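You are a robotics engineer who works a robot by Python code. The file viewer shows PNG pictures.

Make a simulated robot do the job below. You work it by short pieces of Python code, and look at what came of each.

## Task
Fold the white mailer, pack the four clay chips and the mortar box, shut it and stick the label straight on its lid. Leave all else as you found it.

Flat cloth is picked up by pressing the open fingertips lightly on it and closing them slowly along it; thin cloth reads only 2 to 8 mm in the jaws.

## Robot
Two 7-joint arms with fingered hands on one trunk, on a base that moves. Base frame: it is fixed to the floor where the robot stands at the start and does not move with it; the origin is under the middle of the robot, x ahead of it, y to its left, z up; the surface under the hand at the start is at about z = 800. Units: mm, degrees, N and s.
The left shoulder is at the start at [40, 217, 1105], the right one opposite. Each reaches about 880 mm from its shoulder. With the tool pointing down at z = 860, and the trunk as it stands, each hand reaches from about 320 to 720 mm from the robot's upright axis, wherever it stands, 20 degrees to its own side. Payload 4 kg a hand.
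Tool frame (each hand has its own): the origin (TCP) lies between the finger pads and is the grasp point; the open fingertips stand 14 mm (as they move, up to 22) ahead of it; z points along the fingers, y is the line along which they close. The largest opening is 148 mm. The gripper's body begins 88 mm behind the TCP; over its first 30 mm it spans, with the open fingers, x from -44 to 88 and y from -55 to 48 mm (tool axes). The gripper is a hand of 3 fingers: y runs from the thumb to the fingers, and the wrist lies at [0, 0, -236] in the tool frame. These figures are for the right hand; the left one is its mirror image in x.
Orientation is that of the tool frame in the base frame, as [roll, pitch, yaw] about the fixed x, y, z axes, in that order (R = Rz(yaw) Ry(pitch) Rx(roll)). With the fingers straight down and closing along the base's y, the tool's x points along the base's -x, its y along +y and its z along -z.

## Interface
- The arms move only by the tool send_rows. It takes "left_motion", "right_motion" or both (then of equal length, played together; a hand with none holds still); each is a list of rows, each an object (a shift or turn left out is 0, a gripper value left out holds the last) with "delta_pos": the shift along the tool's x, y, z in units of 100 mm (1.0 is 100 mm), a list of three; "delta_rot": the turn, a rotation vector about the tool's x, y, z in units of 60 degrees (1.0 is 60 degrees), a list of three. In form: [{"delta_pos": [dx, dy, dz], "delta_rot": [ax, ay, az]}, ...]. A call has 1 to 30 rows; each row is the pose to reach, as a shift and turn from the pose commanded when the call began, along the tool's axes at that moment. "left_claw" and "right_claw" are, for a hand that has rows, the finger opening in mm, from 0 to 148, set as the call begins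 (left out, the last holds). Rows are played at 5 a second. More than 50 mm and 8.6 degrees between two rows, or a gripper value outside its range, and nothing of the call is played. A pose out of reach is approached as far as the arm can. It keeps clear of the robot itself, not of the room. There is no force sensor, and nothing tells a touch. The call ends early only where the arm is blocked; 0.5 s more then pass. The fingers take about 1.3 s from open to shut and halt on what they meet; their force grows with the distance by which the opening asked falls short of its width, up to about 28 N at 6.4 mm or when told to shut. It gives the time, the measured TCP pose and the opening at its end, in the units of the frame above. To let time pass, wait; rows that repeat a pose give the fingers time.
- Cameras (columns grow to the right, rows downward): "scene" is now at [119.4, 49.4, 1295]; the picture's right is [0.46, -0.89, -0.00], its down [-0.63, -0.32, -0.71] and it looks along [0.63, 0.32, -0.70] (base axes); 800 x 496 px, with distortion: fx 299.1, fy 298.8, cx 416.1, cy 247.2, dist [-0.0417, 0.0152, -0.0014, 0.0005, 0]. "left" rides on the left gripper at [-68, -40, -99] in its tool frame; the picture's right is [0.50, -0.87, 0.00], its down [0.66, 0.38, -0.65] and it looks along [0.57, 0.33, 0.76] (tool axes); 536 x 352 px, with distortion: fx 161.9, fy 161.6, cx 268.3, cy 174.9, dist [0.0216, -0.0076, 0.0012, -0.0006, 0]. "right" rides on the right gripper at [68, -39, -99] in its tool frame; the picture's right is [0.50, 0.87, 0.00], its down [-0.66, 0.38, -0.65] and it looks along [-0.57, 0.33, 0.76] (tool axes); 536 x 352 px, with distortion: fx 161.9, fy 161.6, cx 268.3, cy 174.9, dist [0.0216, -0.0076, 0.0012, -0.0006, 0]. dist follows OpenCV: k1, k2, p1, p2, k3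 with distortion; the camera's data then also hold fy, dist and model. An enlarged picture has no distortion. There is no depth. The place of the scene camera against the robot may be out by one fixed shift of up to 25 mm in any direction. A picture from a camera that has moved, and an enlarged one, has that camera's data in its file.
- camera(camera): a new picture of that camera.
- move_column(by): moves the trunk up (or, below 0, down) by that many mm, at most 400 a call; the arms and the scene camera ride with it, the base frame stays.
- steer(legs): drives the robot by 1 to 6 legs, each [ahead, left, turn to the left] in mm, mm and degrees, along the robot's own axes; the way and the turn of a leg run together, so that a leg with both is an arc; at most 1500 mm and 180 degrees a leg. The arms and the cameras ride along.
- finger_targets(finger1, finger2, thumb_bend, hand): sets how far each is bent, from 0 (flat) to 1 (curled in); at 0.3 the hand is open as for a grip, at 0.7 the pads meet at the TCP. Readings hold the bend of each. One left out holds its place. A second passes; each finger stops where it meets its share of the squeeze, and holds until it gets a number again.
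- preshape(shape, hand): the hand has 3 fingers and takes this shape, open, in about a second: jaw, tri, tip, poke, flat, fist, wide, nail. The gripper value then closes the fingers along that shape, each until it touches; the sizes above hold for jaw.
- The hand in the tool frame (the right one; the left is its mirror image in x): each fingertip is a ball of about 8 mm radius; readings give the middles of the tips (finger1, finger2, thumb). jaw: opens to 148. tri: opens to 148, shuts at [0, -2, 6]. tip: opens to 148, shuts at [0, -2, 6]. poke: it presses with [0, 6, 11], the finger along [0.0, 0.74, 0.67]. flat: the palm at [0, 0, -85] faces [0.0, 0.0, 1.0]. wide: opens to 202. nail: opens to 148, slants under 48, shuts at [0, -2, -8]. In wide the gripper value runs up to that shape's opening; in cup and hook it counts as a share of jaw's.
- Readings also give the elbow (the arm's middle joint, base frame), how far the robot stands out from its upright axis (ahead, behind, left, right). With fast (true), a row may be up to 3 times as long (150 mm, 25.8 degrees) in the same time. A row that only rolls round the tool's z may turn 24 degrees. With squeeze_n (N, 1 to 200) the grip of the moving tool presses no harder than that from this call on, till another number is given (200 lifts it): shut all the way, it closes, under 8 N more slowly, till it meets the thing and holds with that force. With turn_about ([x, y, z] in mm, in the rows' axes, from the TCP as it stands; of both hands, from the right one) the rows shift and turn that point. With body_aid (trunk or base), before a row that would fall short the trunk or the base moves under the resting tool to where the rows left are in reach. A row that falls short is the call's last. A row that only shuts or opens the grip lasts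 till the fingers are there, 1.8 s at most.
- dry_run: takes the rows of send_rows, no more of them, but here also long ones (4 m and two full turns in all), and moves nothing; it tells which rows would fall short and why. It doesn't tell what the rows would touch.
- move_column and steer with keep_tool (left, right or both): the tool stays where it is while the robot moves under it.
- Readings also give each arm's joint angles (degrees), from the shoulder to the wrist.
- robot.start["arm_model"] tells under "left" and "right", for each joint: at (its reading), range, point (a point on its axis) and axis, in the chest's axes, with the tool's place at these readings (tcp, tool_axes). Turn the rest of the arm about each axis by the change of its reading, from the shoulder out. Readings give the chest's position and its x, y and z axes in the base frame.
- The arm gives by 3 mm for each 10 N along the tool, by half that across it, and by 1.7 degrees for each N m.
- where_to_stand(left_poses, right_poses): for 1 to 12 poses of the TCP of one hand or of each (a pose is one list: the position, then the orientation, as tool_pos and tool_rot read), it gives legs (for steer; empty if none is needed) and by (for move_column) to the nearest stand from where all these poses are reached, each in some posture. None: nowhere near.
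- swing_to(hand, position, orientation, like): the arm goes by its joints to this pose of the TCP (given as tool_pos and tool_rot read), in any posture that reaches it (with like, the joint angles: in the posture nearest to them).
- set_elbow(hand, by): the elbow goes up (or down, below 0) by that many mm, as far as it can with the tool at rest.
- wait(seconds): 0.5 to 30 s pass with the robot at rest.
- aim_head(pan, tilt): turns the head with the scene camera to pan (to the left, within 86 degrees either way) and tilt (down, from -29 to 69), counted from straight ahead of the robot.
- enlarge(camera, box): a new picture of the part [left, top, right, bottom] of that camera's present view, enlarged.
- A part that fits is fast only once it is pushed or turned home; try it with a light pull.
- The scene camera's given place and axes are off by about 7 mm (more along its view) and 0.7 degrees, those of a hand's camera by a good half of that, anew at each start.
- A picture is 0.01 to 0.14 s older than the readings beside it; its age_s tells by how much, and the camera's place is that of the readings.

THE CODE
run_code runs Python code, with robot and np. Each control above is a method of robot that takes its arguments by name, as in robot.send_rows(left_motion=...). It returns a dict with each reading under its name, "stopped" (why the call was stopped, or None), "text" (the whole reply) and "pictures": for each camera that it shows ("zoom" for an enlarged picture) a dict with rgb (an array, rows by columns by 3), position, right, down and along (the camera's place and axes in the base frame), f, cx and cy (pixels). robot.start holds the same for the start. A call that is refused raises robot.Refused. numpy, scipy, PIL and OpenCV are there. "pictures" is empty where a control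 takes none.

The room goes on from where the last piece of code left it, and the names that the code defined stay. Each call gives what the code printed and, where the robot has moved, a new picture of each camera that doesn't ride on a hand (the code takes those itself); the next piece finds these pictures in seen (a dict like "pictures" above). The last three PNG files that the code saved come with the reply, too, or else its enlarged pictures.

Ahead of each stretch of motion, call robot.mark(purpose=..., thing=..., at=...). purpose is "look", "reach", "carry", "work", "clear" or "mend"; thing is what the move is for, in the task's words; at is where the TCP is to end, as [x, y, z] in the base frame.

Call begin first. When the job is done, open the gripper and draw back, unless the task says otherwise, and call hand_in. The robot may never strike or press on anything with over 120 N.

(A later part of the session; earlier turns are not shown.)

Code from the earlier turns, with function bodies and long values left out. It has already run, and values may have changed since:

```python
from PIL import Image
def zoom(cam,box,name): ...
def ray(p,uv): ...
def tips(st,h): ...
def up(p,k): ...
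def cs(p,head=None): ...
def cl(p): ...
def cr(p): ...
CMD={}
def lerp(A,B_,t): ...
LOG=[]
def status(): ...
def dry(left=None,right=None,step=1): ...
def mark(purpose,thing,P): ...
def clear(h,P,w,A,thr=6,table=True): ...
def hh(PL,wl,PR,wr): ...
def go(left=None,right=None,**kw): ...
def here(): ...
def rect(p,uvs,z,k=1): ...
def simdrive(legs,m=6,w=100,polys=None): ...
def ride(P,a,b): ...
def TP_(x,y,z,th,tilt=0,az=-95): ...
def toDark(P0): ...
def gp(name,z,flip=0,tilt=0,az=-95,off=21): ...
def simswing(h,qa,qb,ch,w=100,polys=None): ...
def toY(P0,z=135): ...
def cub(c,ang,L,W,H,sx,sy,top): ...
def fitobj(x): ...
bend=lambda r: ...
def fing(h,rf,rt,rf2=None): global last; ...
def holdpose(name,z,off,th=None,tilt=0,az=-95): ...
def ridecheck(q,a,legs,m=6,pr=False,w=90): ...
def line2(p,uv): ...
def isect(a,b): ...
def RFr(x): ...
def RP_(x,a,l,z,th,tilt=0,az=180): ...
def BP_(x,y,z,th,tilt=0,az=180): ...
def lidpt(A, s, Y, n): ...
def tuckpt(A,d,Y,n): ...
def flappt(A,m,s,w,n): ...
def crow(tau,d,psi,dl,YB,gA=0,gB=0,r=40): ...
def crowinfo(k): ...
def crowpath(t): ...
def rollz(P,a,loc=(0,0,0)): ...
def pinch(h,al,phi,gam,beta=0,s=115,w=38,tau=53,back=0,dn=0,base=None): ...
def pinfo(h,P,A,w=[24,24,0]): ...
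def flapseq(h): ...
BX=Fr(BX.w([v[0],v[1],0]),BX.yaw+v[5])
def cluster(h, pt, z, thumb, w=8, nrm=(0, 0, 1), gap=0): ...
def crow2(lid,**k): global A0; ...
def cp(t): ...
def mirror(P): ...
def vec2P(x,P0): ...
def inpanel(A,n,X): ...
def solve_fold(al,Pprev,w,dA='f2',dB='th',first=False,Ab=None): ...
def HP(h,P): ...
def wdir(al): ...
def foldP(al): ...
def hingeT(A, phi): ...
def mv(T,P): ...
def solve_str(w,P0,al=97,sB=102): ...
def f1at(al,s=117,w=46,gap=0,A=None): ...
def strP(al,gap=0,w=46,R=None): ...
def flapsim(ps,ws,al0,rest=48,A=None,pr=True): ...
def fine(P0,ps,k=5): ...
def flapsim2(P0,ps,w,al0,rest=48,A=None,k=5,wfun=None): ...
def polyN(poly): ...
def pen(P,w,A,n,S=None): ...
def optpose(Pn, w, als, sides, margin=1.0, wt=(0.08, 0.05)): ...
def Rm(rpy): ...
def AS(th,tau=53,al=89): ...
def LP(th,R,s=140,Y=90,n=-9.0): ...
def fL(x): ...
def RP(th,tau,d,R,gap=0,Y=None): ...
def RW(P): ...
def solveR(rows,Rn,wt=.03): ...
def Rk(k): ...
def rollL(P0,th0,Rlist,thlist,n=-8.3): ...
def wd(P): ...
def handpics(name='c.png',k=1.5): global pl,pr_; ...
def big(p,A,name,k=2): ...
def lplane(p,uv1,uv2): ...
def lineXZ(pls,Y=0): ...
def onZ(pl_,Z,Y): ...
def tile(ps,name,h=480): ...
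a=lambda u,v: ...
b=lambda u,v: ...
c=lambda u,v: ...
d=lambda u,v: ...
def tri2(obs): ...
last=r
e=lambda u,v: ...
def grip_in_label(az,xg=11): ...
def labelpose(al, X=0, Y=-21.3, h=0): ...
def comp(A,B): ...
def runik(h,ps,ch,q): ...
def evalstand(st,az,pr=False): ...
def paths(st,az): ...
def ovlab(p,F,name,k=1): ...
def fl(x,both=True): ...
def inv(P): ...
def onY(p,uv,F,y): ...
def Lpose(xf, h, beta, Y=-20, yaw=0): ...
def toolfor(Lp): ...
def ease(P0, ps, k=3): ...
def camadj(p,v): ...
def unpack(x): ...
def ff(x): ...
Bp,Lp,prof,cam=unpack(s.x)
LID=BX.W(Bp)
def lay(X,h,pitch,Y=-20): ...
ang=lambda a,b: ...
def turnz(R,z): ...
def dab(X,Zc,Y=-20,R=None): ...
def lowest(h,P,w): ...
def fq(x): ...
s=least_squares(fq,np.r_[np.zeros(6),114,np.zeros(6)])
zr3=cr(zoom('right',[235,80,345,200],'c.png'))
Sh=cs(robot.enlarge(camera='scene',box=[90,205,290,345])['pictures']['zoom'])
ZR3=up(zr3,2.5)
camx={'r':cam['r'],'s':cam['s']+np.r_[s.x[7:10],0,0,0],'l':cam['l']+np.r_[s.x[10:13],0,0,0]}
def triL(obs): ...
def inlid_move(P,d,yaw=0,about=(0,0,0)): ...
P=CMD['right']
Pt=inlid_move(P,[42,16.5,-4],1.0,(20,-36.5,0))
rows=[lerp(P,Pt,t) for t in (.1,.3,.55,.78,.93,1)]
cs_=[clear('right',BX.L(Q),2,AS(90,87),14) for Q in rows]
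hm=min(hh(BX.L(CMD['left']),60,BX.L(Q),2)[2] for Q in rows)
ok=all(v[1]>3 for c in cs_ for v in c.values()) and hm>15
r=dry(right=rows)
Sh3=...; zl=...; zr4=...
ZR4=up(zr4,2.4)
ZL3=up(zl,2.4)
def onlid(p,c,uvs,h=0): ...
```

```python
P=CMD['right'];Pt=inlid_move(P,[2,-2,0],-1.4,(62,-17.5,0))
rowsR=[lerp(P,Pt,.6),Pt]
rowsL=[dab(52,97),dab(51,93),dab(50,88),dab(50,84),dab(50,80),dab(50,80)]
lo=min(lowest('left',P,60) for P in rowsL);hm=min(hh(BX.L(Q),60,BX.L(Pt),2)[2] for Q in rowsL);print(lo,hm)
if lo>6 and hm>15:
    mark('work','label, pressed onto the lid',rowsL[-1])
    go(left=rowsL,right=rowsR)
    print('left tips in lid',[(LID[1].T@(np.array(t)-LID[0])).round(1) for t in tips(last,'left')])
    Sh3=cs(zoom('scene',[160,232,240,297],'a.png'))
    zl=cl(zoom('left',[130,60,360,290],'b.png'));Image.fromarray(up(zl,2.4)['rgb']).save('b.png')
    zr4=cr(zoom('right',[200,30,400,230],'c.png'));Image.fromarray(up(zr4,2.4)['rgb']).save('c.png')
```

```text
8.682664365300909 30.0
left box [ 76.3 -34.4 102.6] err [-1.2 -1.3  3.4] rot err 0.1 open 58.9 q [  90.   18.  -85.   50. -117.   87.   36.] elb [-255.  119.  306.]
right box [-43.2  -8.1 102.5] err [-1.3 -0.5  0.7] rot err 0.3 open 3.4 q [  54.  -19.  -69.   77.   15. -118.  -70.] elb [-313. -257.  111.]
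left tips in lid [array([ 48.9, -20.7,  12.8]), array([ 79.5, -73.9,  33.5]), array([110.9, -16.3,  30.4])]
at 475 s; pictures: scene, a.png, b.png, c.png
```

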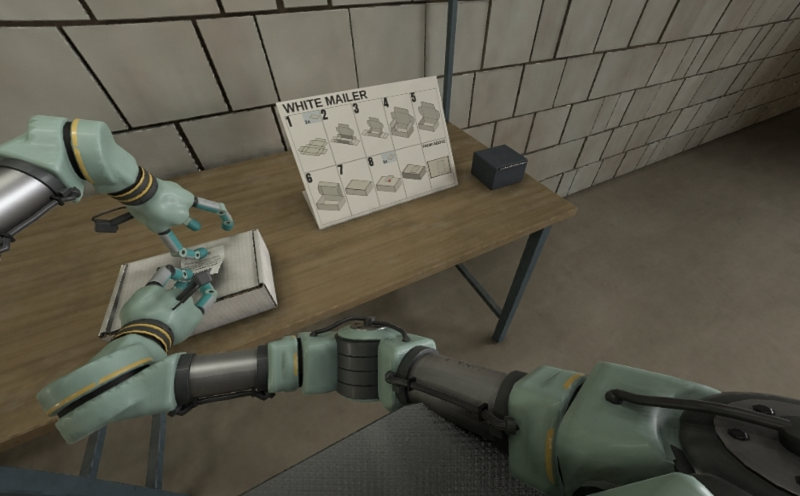

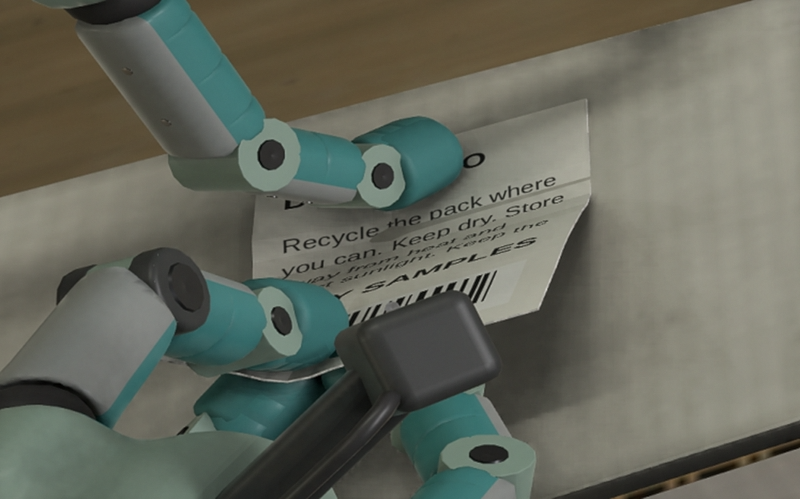

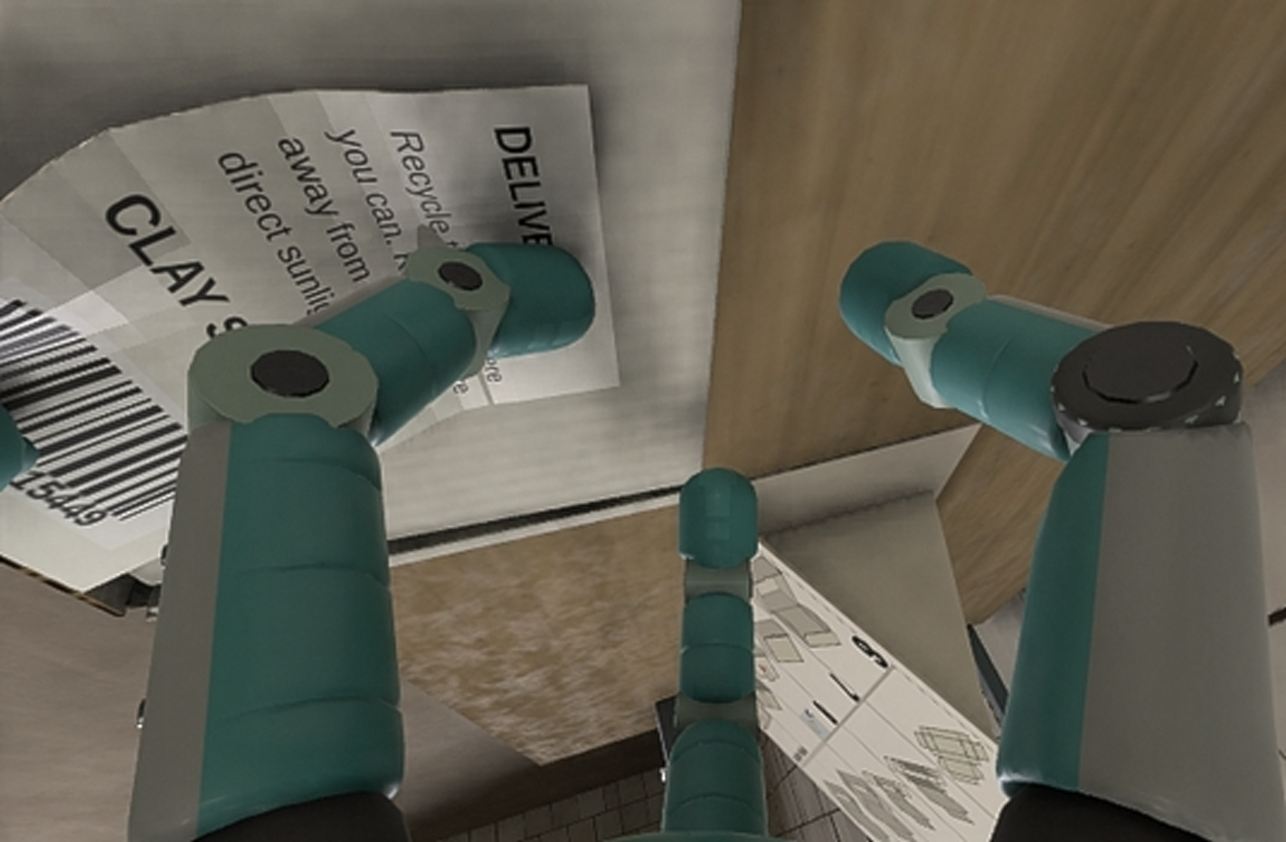

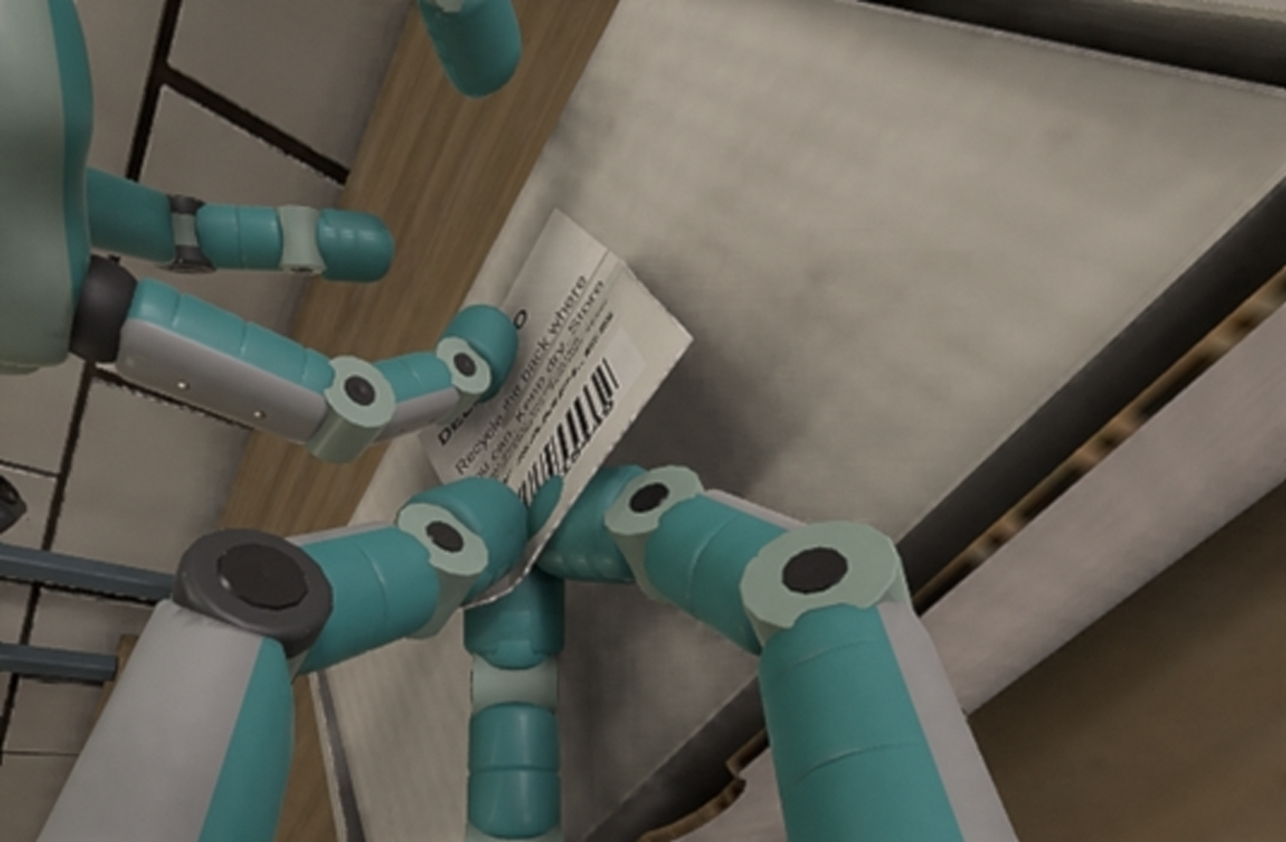

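```python
ZR4=up(zr4,2.4);ZL3=up(zl,2.4)
def edge(p,c,uvs,name):
    Q=onlid(p,c,uvs);d=Q[0]-Q[-1];a=np.degrees(np.arctan2(-d[0],d[1])) if abs(d[1])>abs(d[0]) else np.degrees(np.arctan2(d[1],d[0]));print(name,Q.round(1).tolist(),'yaw %.2f'%a)
edge(ZL3,'l',[(741,0),(704,460)],'l lid back');edge(ZL3,'l',[(587,84),(619,386)],'l label back');edge(ZL3,'l',[(587,84),(380,93)],'l label left');edge(ZL3,'l',[(619,386),(493,405)],'l label right')
edge(Sh3,'s',[(0,197),(748,0)],'s lid back');edge(Sh3,'s',[(256,196),(587,99)],'s label back');edge(Sh3,'s',[(587,99),(590,180)],'s label right')
edge(ZR4,'r',[(350,520),(620,0)],'r lid back');edge(ZR4,'r',[(418,430),(556,209)],'r label back')
```

```text
l lid back [[85.5, 28.9], [86.8, -98.5]] yaw 0.58
l label back [[60.9, 17.5], [61.8, -56.2]] yaw 0.69
l label left [[60.9, 17.5], [30.5, 17.3]] yaw 0.36
l label right [[61.8, -56.2], [30.9, -55.9]] yaw -0.52
s lid back [[87.4, 81.2], [88.7, -99.2]] yaw 0.40
s label back [[60.1, 21.2], [63.7, -57.2]] yaw 2.62
s label right [[63.7, -57.2], [30.1, -57.5]] yaw 0.59
r lid back [[90.7, 73.8], [91.3, -105.9]] yaw 0.20
r label back [[76.2, 22.0], [66.4, -57.8]] yaw -6.98
at 475 s; pictures: none, as the robot has not moved
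```

```python
mark('clear','label',(CMD['right'][0]+BX.R@[-45,0,3],CMD['right'][1]))
r=robot.finger_targets(thumb_bend=0.6,hand='right');last=r;LOG.append(r['text'])
status();print(last['right_fingertips'],last['right_bend'])
Sh3=cs(zoom('scene',[160,232,240,297],'a.png'))
zl=cl(zoom('left',[110,60,340,290],'b.png'));Image.fromarray(up(zl,2.4)['rgb']).save('b.png')
zr4=cr(zoom('right',[200,30,400,230],'c.png'));Image.fromarray(up(zr4,2.4)['rgb']).save('c.png')
```

```text
left box [ 77.3 -34.1 104.2] err [-0.2 -0.9  5. ] rot err 0.1 open 58.8 q [  91.   18.  -85.   50. -117.   87.   36.] elb [-255.  116.  305.]
right box [-42.4  -9.2 102.2] err [-0.4 -1.6  0.4] rot err 0.2 open 14.9 q [  54.  -19.  -69.   77.   15. -118.  -71.] elb [-313. -257.  110.]
[[9.2, 1.7, 3.3], [-1.7, -4.0, 2.5], [0.2, -25.9, 6.5]] [0.7, 0.74, 0.6]
at 476 s; pictures: scene, a.png, b.png, c.png
```

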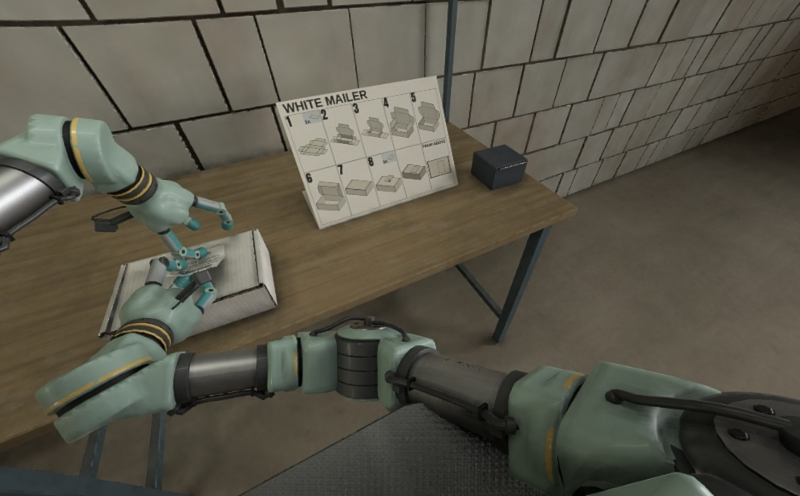

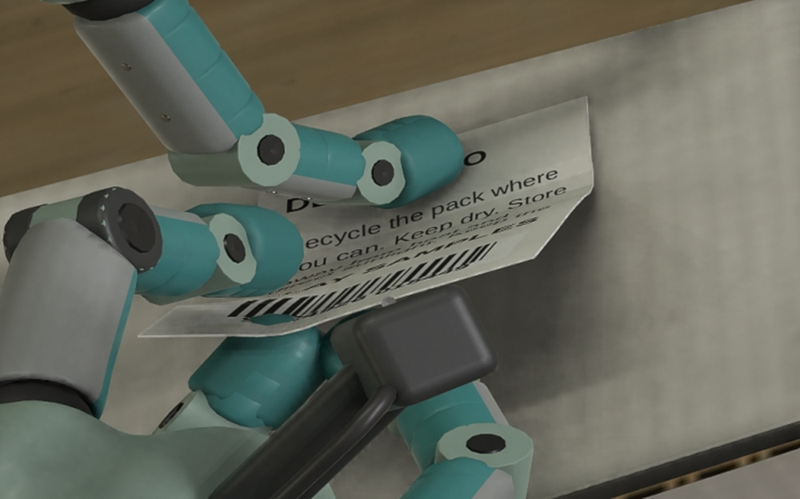

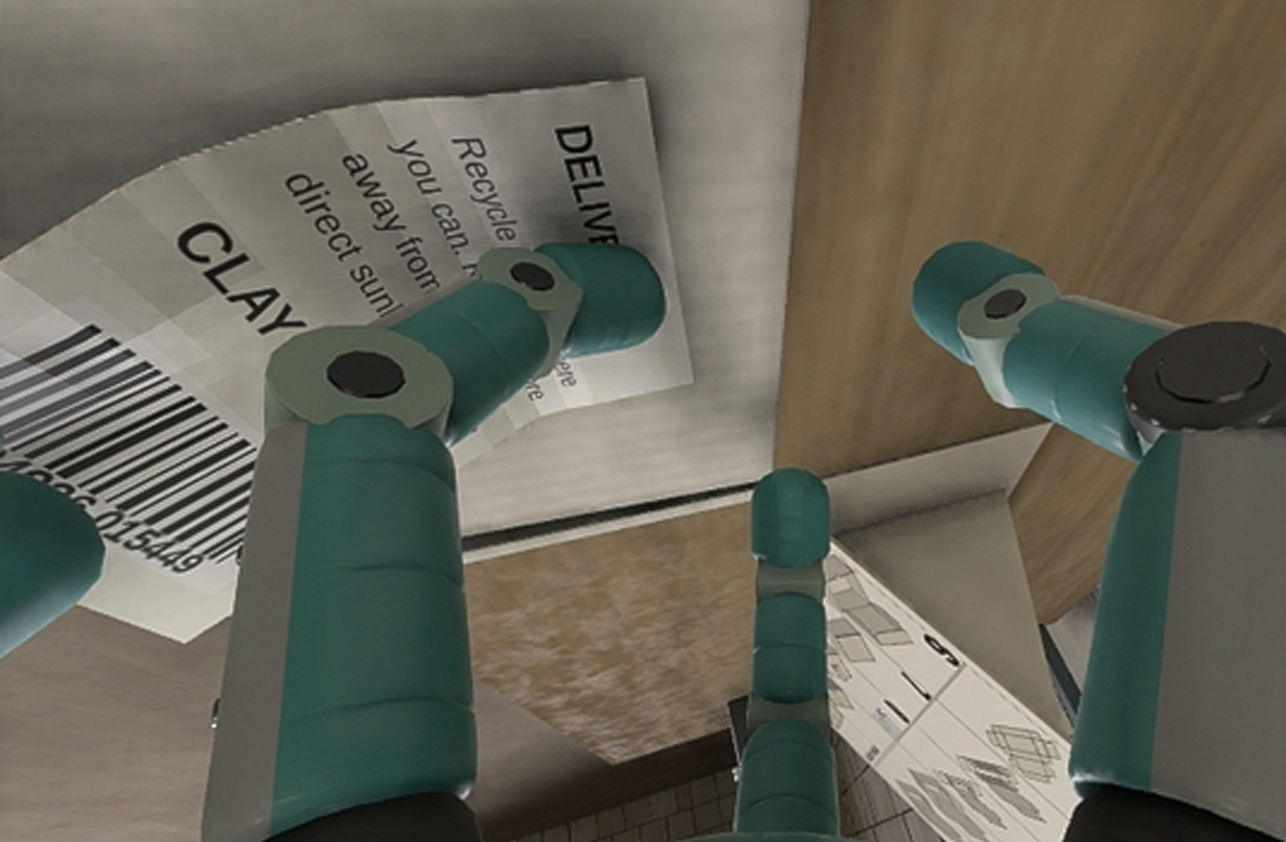

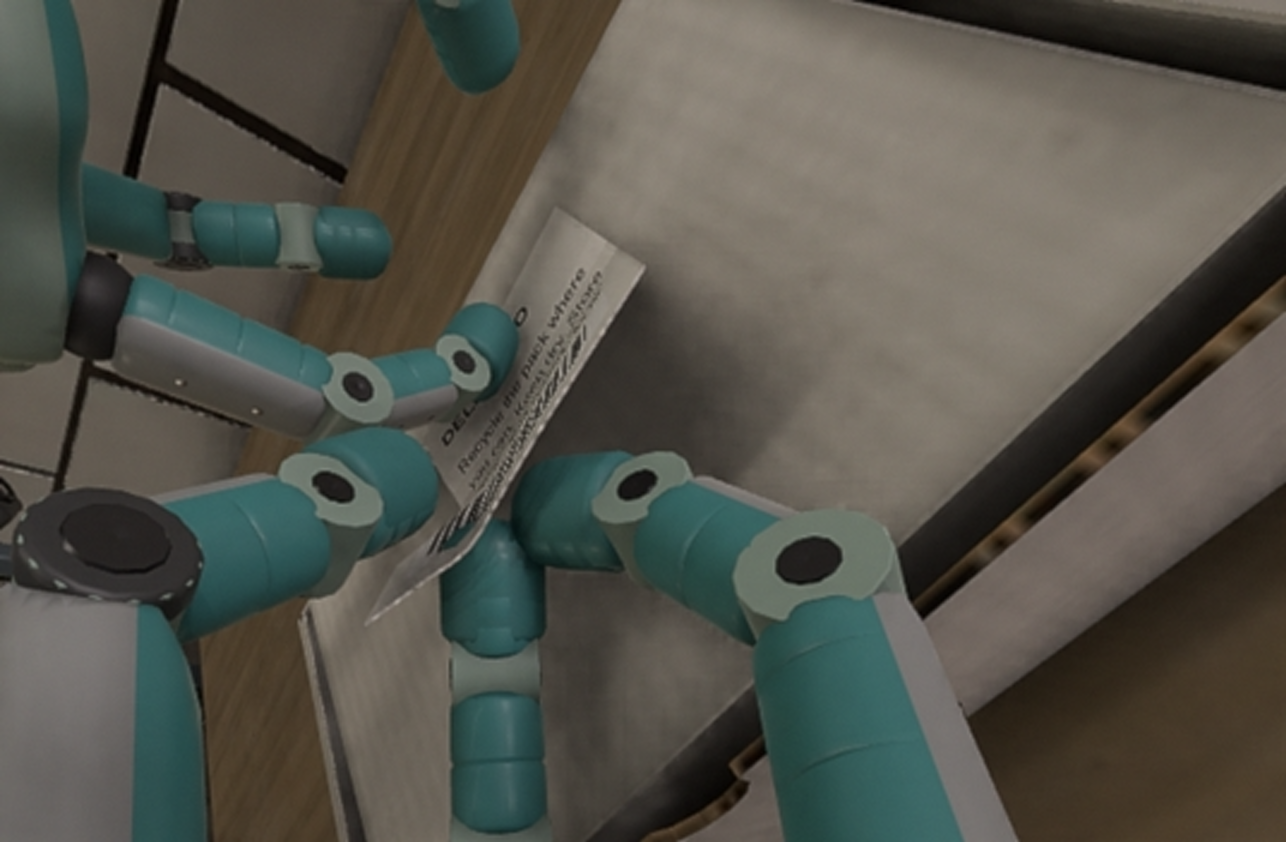

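```python
ZL3=up(zl,2.4)
edge(ZL3,'l',[(809,0),(774,460)],'l lid back');edge(ZL3,'l',[(643,78),(693,382)],'l label back');edge(ZL3,'l',[(643,78),(450,96)],'l label left')
P=CMD['right']
rows=[(P[0]+BX.R@d,P[1]) for d in ([-4,0,-1.5],[-9,0,-3])]
cs_=[clear('right',BX.L(Q),2,AS(90,87),14) for Q in rows];print(cs_[-1])
if all(v[1]>3 for c in cs_ for v in c.values()):
    go(right=rows)
    Sh3=cs(zoom('scene',[160,232,240,297],'a.png'))
    zl=cl(zoom('left',[110,60,340,290],'b.png'));Image.fromarray(up(zl,2.4)['rgb']).save('b.png')
    zr4=cr(zoom('right',[200,30,400,230],'c.png'));Image.fromarray(up(zr4,2.4)['rgb']).save('c.png')
```

```text
l lid back [[87.1, 28.7], [88.2, -99.8]] yaw 0.49
l label back [[60.3, 18.1], [64.2, -55.9]] yaw 2.98
l label left [[60.3, 18.1], [31.6, 16.5]] yaw 3.17
{'F': ('f2p', 6.1), 'lid': ('f2m', 6.2), 'tuck': ('f2m', 6.3)}
left box [ 77.6 -34.6 104.2] err [ 0.1 -1.5  5. ] rot err 0.2 open 59.4 q [  91.   18.  -85.   50. -117.   87.   36.] elb [-255.  116.  305.]
right box [-50.5  -9.2  99.3] err [ 0.4 -1.6  0.5] rot err 0.2 open 15.1 q [  52.  -19.  -69.   79.   14. -120.  -70.] elb [-317. -260.  103.]
at 477 s; pictures: scene, a.png, b.png, c.png
```

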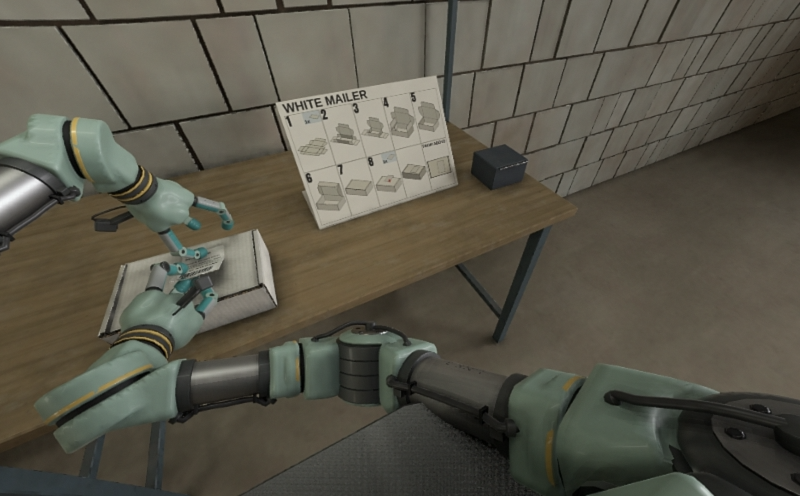

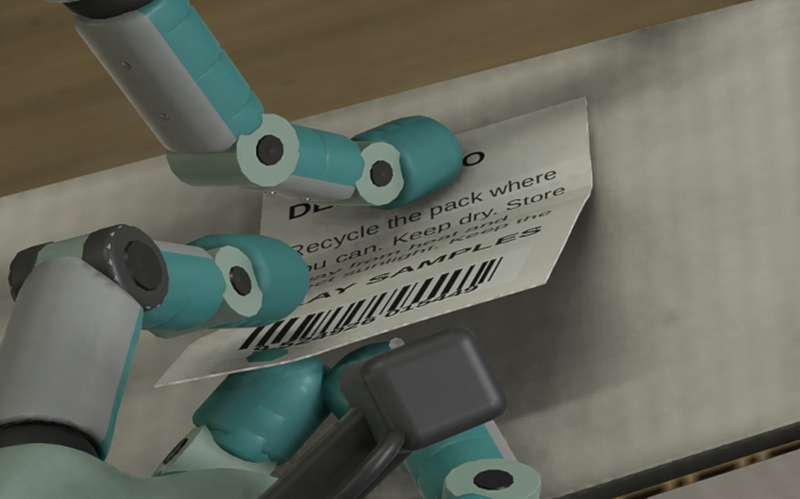

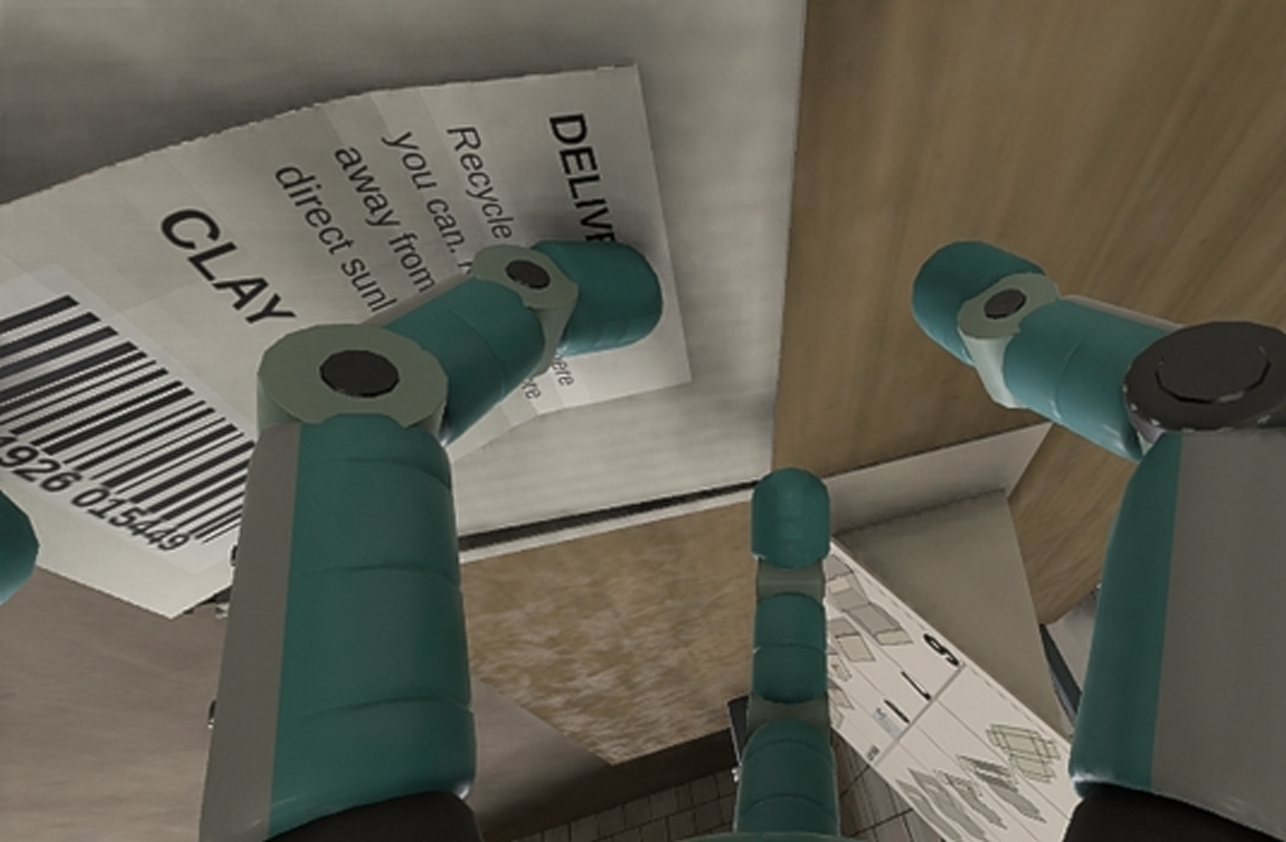

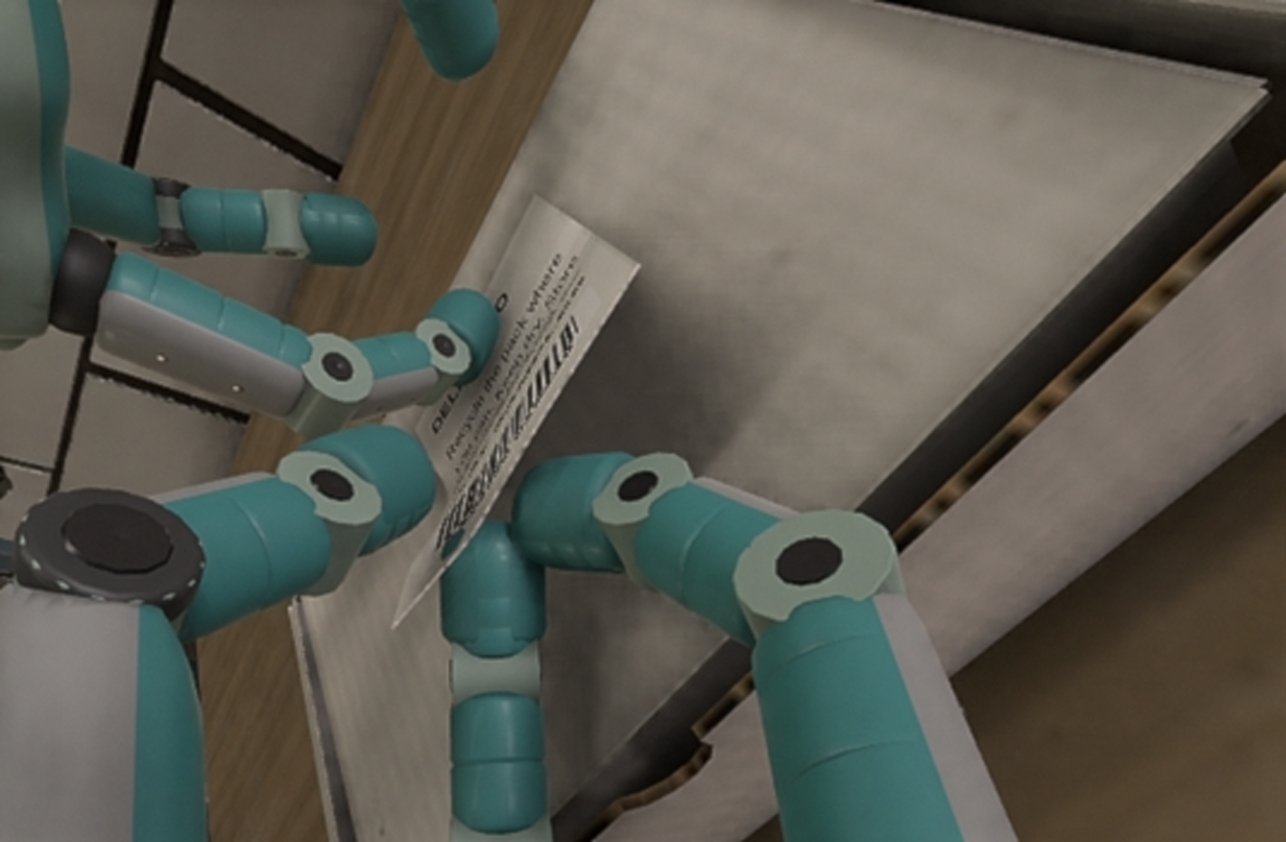

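```python
ZR4=up(zr4,2.4);ZL3=up(zl,2.4)
edge(ZL3,'l',[(806,0),(772,460)],'l lid back');edge(ZL3,'l',[(637,65),(690,381)],'l label back');edge(ZL3,'l',[(637,65),(420,87)],'l label left');edge(ZL3,'l',[(690,381),(560,410)],'l label right')
for k,o in {'FL':[('s',Sh3,(156,386)),('r',ZR4,(392,628))],'FR':[('s',Sh3,(545,284)),('l',ZL3,(175,617)),('r',ZR4,(640,264))],'FRprev':[('s',Sh3,(537,259)),('l',ZL3,(187,642))],'BR':[('s',Sh3,(585,97)),('l',ZL3,(690,381)),('r',ZR4,(535,196))],'spot':[('s',Sh3,(267,355)),('r',ZR4,(453,542))]}.items(): print(k,*triL(o))
print('right tips in lid',[(LID[1].T@(np.array(t)-LID[0])).round(1) for t in tips(last,'right')])
print('left tips in lid',[(LID[1].T@(np.array(t)-LID[0])).round(1) for t in tips(last,'left')])
```

```text
l lid back [[85.2, 26.6], [85.7, -101.7]] yaw 0.24
l label back [[58.2, 18.1], [61.8, -57.3]] yaw 2.73
l label left [[58.2, 18.1], [26.6, 16.1]] yaw 3.61
l label right [[61.8, -57.3], [29.2, -60.4]] yaw 5.40
FL [-43.31  14.32  37.76] [0.5 0.5]
FR [-42.93 -62.42  34.51] [1.  0.3 1.1]
FRprev [-39.89 -62.32  39.66] [0.4 0.4]
BR [ 62.34 -57.5    1.39] [0.4 1.3 0.9]
spot [-35.33  -3.36  30.72] [0.8 0.8]
right tips in lid [array([-46.7, -18.4,  25.1]), array([-45.4,  -6.2,  29.9]), array([-33.7,  -9.4,  49.6])]
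left tips in lid [array([ 49.3, -20.7,  13.1]), array([ 80.8, -74.2,  35.1]), array([112.3, -16.6,  32. ])]
at 477 s; pictures: none, as the robot has not moved
```

```python
P=CMD['right']
rows=[(P[0]+BX.R@d,P[1]) for d in ([0,2.5,0],[0,5,0])]
mark('work','label, set straight',rows[-1])
go(right=rows)
def looklabel():
    global Sh3,ZL3,ZR4
    Sh3=cs(zoom('scene',[160,232,240,297],'a.png'))
    ZL3=up(cl(zoom('left',[110,60,340,290],'b.png')),2.4);Image.fromarray(ZL3['rgb']).save('b.png')
    ZR4=up(cr(zoom('right',[200,30,400,230],'c.png')),2.4);Image.fromarray(ZR4['rgb']).save('c.png')
looklabel()
```

```text
left box [ 77.6 -34.3 104.4] err [ 0.  -1.1  5.2] rot err 0.2 open 58.8 q [  91.   18.  -85.   50. -117.   87.   36.] elb [-254.  117.  306.]
right box [-52.1  -3.   98.8] err [-1.1 -0.4 -0. ] rot err 0.1 open 15.3 q [  54.  -19.  -71.   78.   16. -120.  -69.] elb [-318. -255.  108.]
at 478 s; pictures: scene, a.png, b.png, c.png
```

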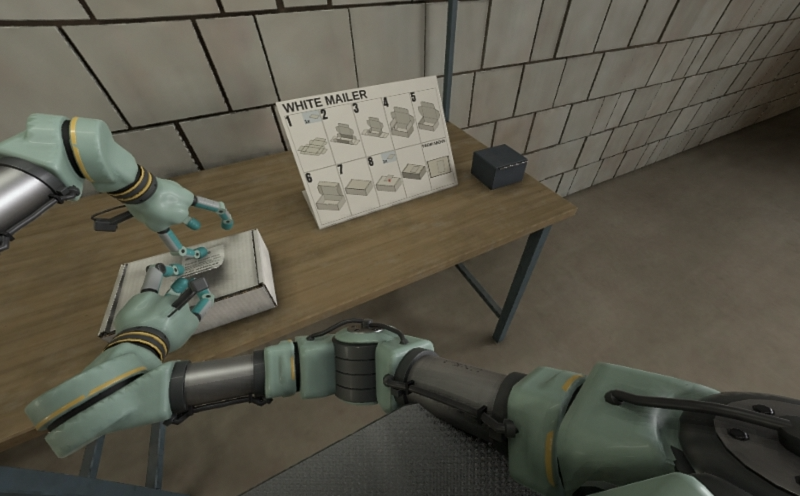

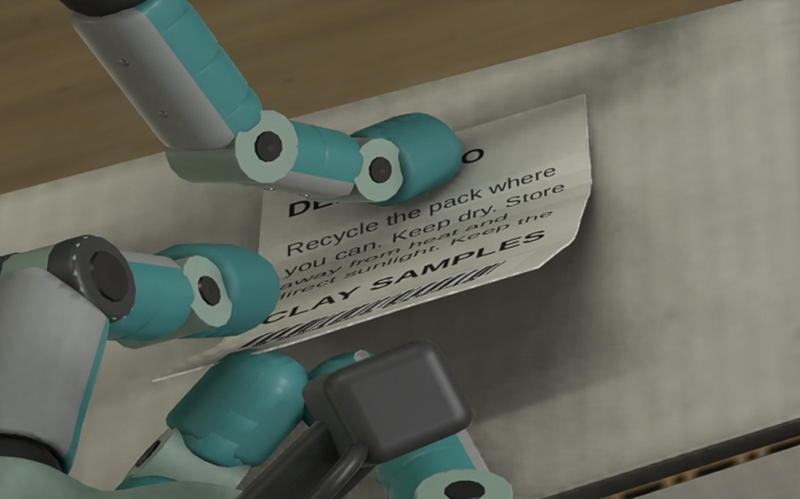

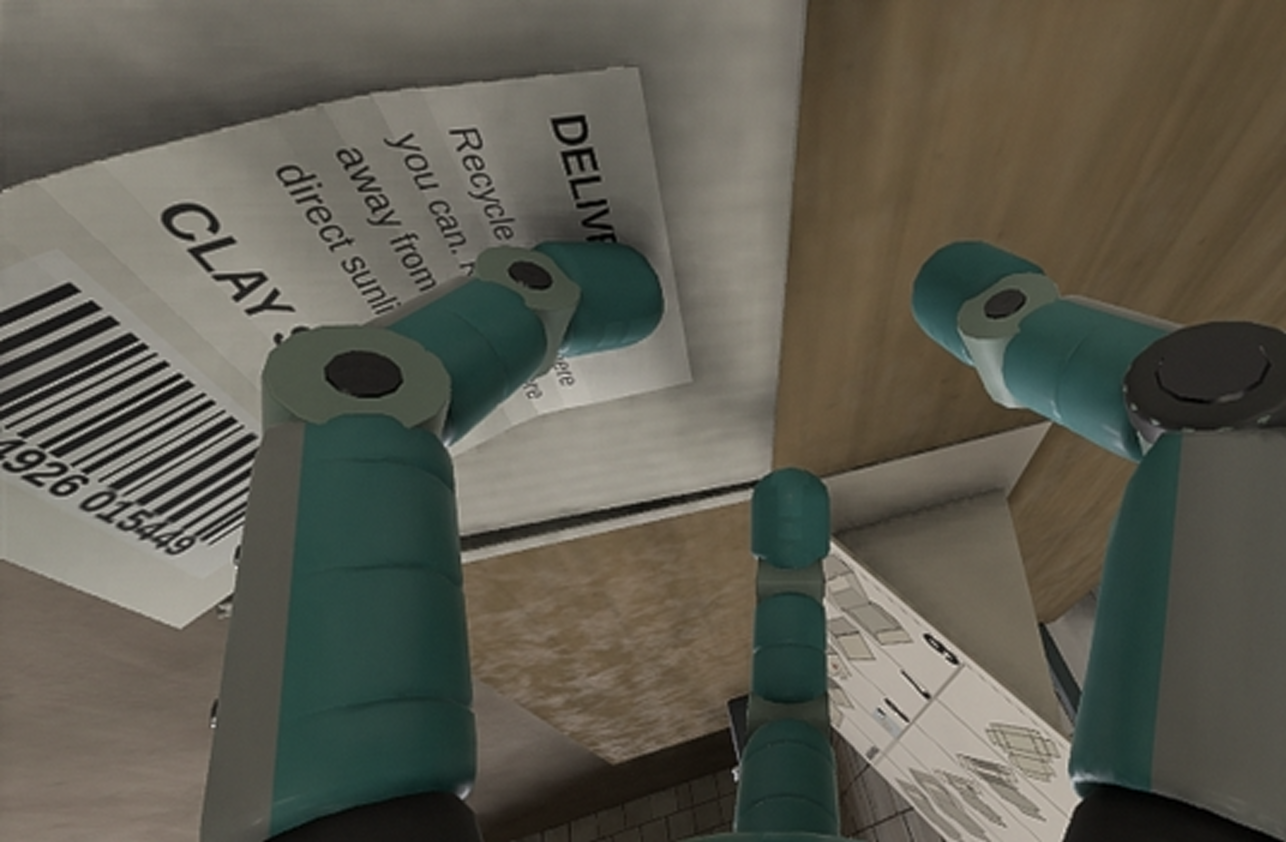

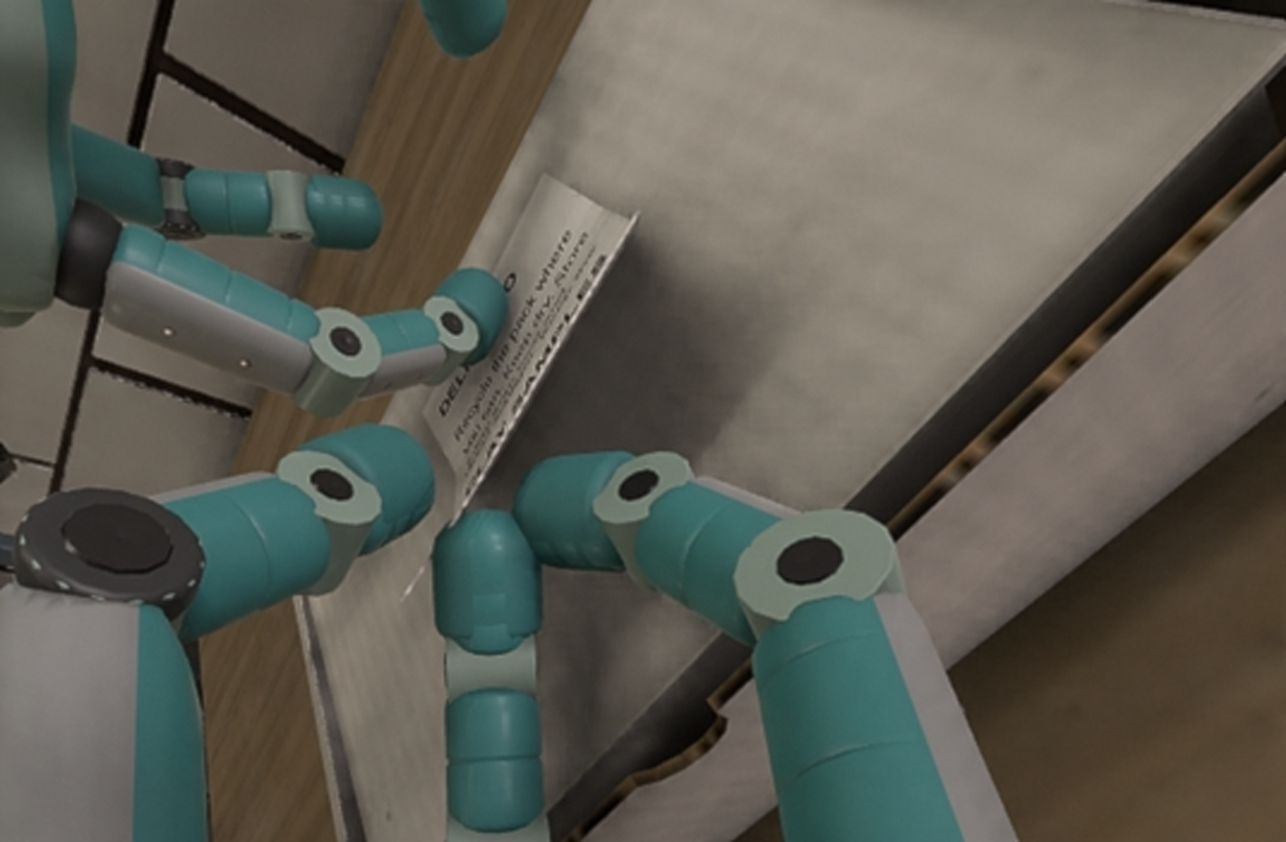

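```python
print(last['right_fingertips'],[(LID[1].T@(np.array(t)-LID[0])).round(1) for t in tips(last,'right')])
P=CMD['right']
rowsR=[(P[0]+BX.R@d,P[1]) for d in ([2,-3,-2],[5,-6,-4],[5,-6,-4],[5,-6,-4],[5,-6,-4])]
rowsL=[CMD['left'],CMD['left'],dab(50,85),dab(50,89),dab(50,92)]
cs_=[clear('right',BX.L(Q),[0,0,40],AS(90,87),14) for Q in rowsR];print(cs_[-1])
if all(v[1]>1.5 for c in cs_ for v in c.values()):
    go(left=rowsL,right=rowsR)
    print([(LID[1].T@(np.array(t)-LID[0])).round(1) for t in tips(last,'right')])
    looklabel()
```

```text
[[9.2, 1.7, 3.3], [-0.3, -6.2, -0.9], [0.2, -25.9, 6.5]] [array([-48.2, -12.2,  24.6]), array([-48.7,  -2.3,  33. ]), array([-35.3,  -3.2,  49.2])]
{'F': ('f2p', 2.0), 'lid': ('f2m', 2.3), 'tuck': ('f2m', 2.3)}
left box [ 77.  -33.8 112.1] err [-0.6 -0.7  0.9] rot err 0.1 open 59.6 q [  92.   18.  -85.   50. -117.   88.   36.] elb [-257.  118.  312.]
right box [-46.9 -11.5  96.1] err [-0.9 -2.9  1.3] rot err 0.2 open 15.3 q [  54.  -18.  -71.   78.   16. -120.  -69.] elb [-313. -261.  108.]
[array([-43.1, -20.7,  21.8]), array([-43.8, -10.6,  31.3]), array([-30.1, -11.8,  46.4])]
at 480 s; pictures: scene, a.png, b.png, c.png
```

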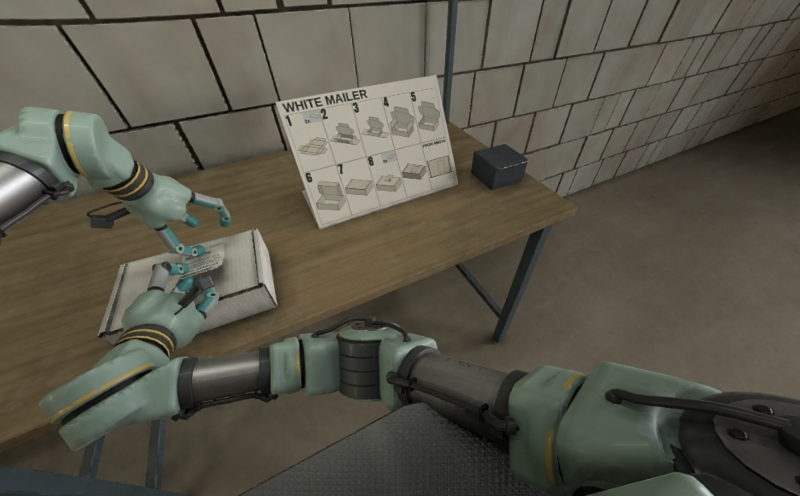

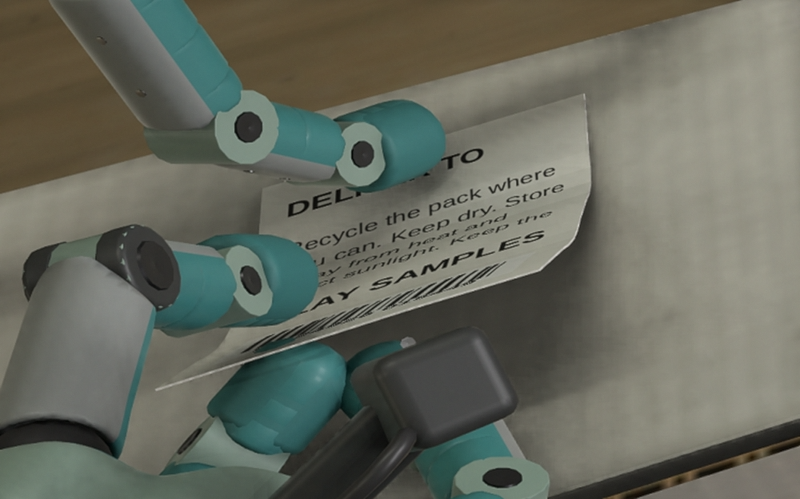

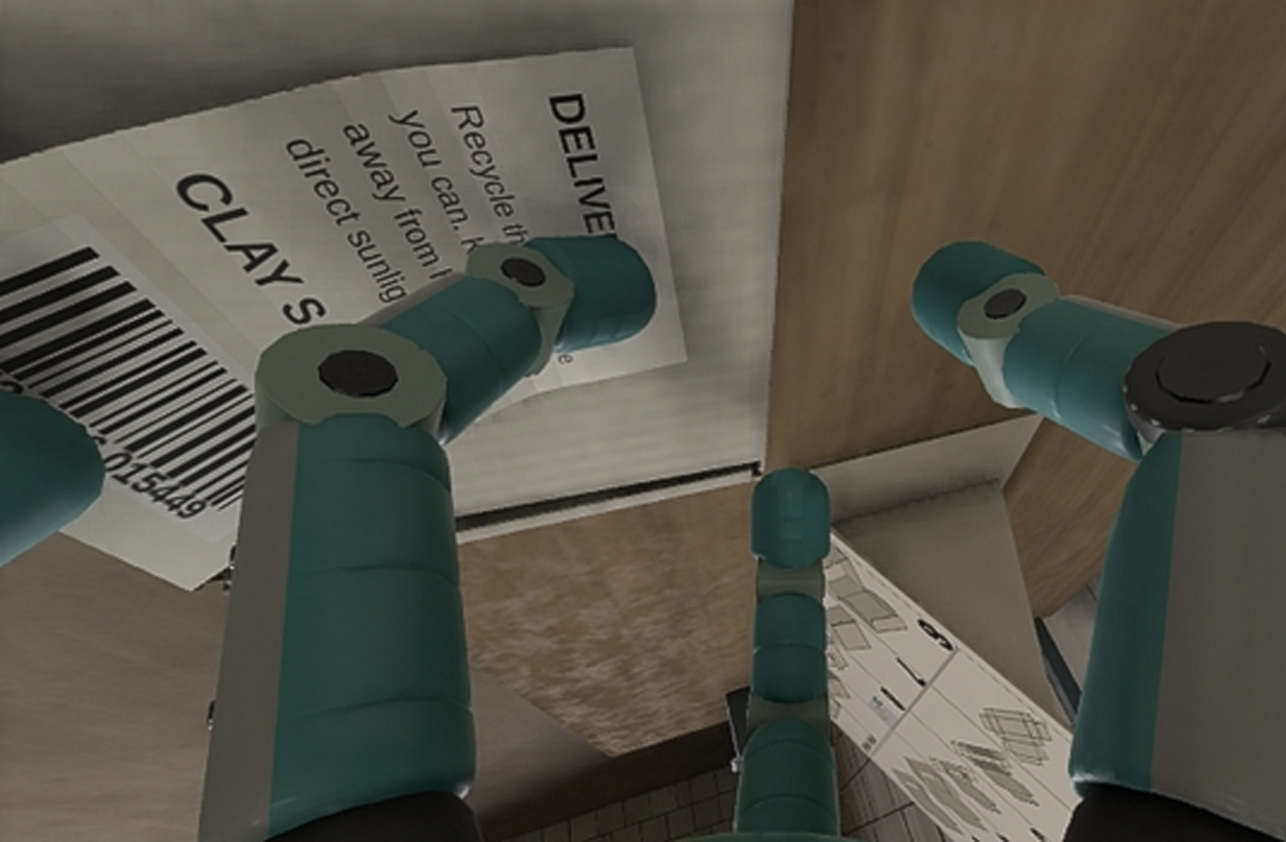

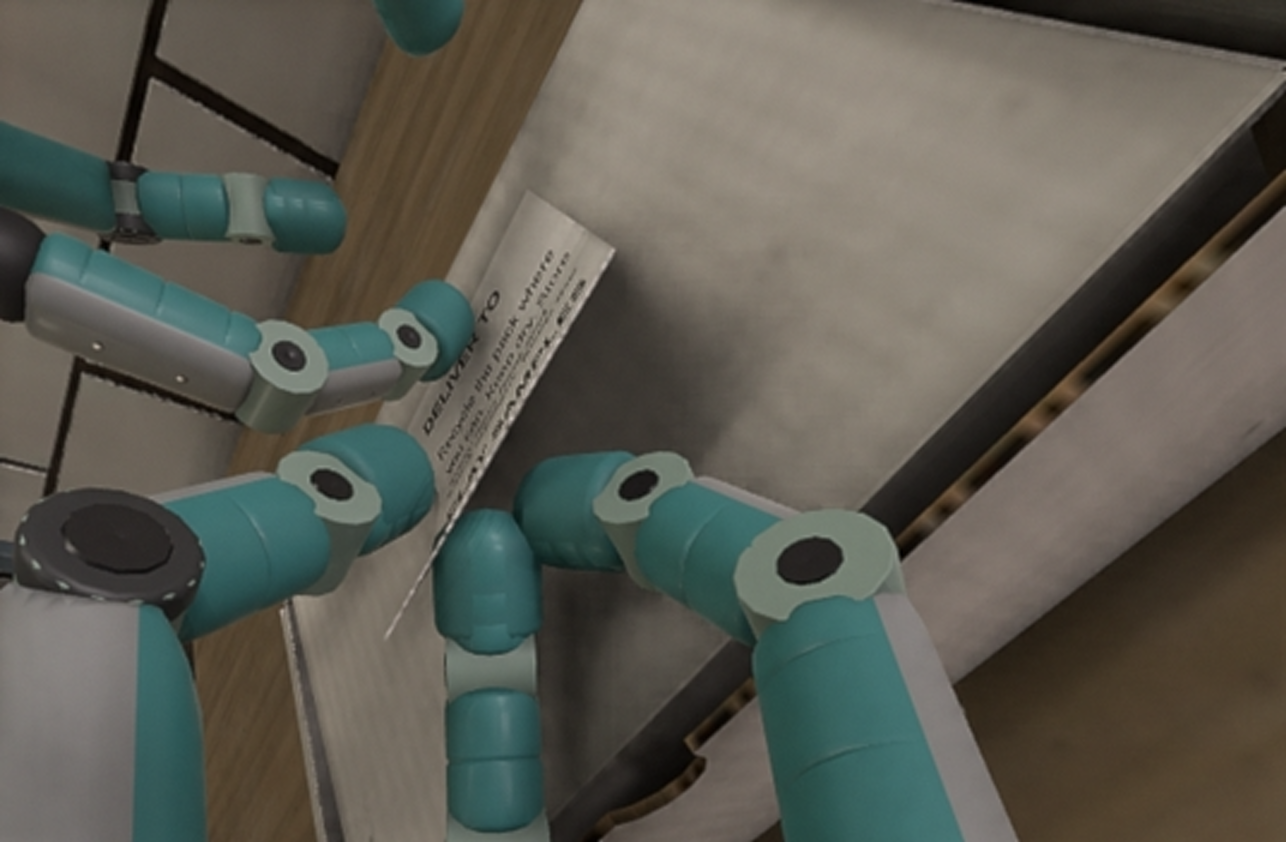

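```python
P=CMD['right']
go(right=[(P[0]+BX.R@d,P[1]) for d in ([0,3,0],[0,6,0])])
looklabel()
```

```text
left box [ 77.1 -34.  112.6] err [-0.4 -0.8  1.4] rot err 0.1 open 59.6 q [  92.   18.  -85.   50. -117.   88.   36.] elb [-255.  117.  312.]
right box [-47.   -4.4  96.1] err [-1.1 -1.7  1.3] rot err 0.2 open 15.3 q [  54.  -19.  -71.   76.   16. -119.  -68.] elb [-315. -251.  113.]
at 481 s; pictures: scene, a.png, b.png, c.png
```

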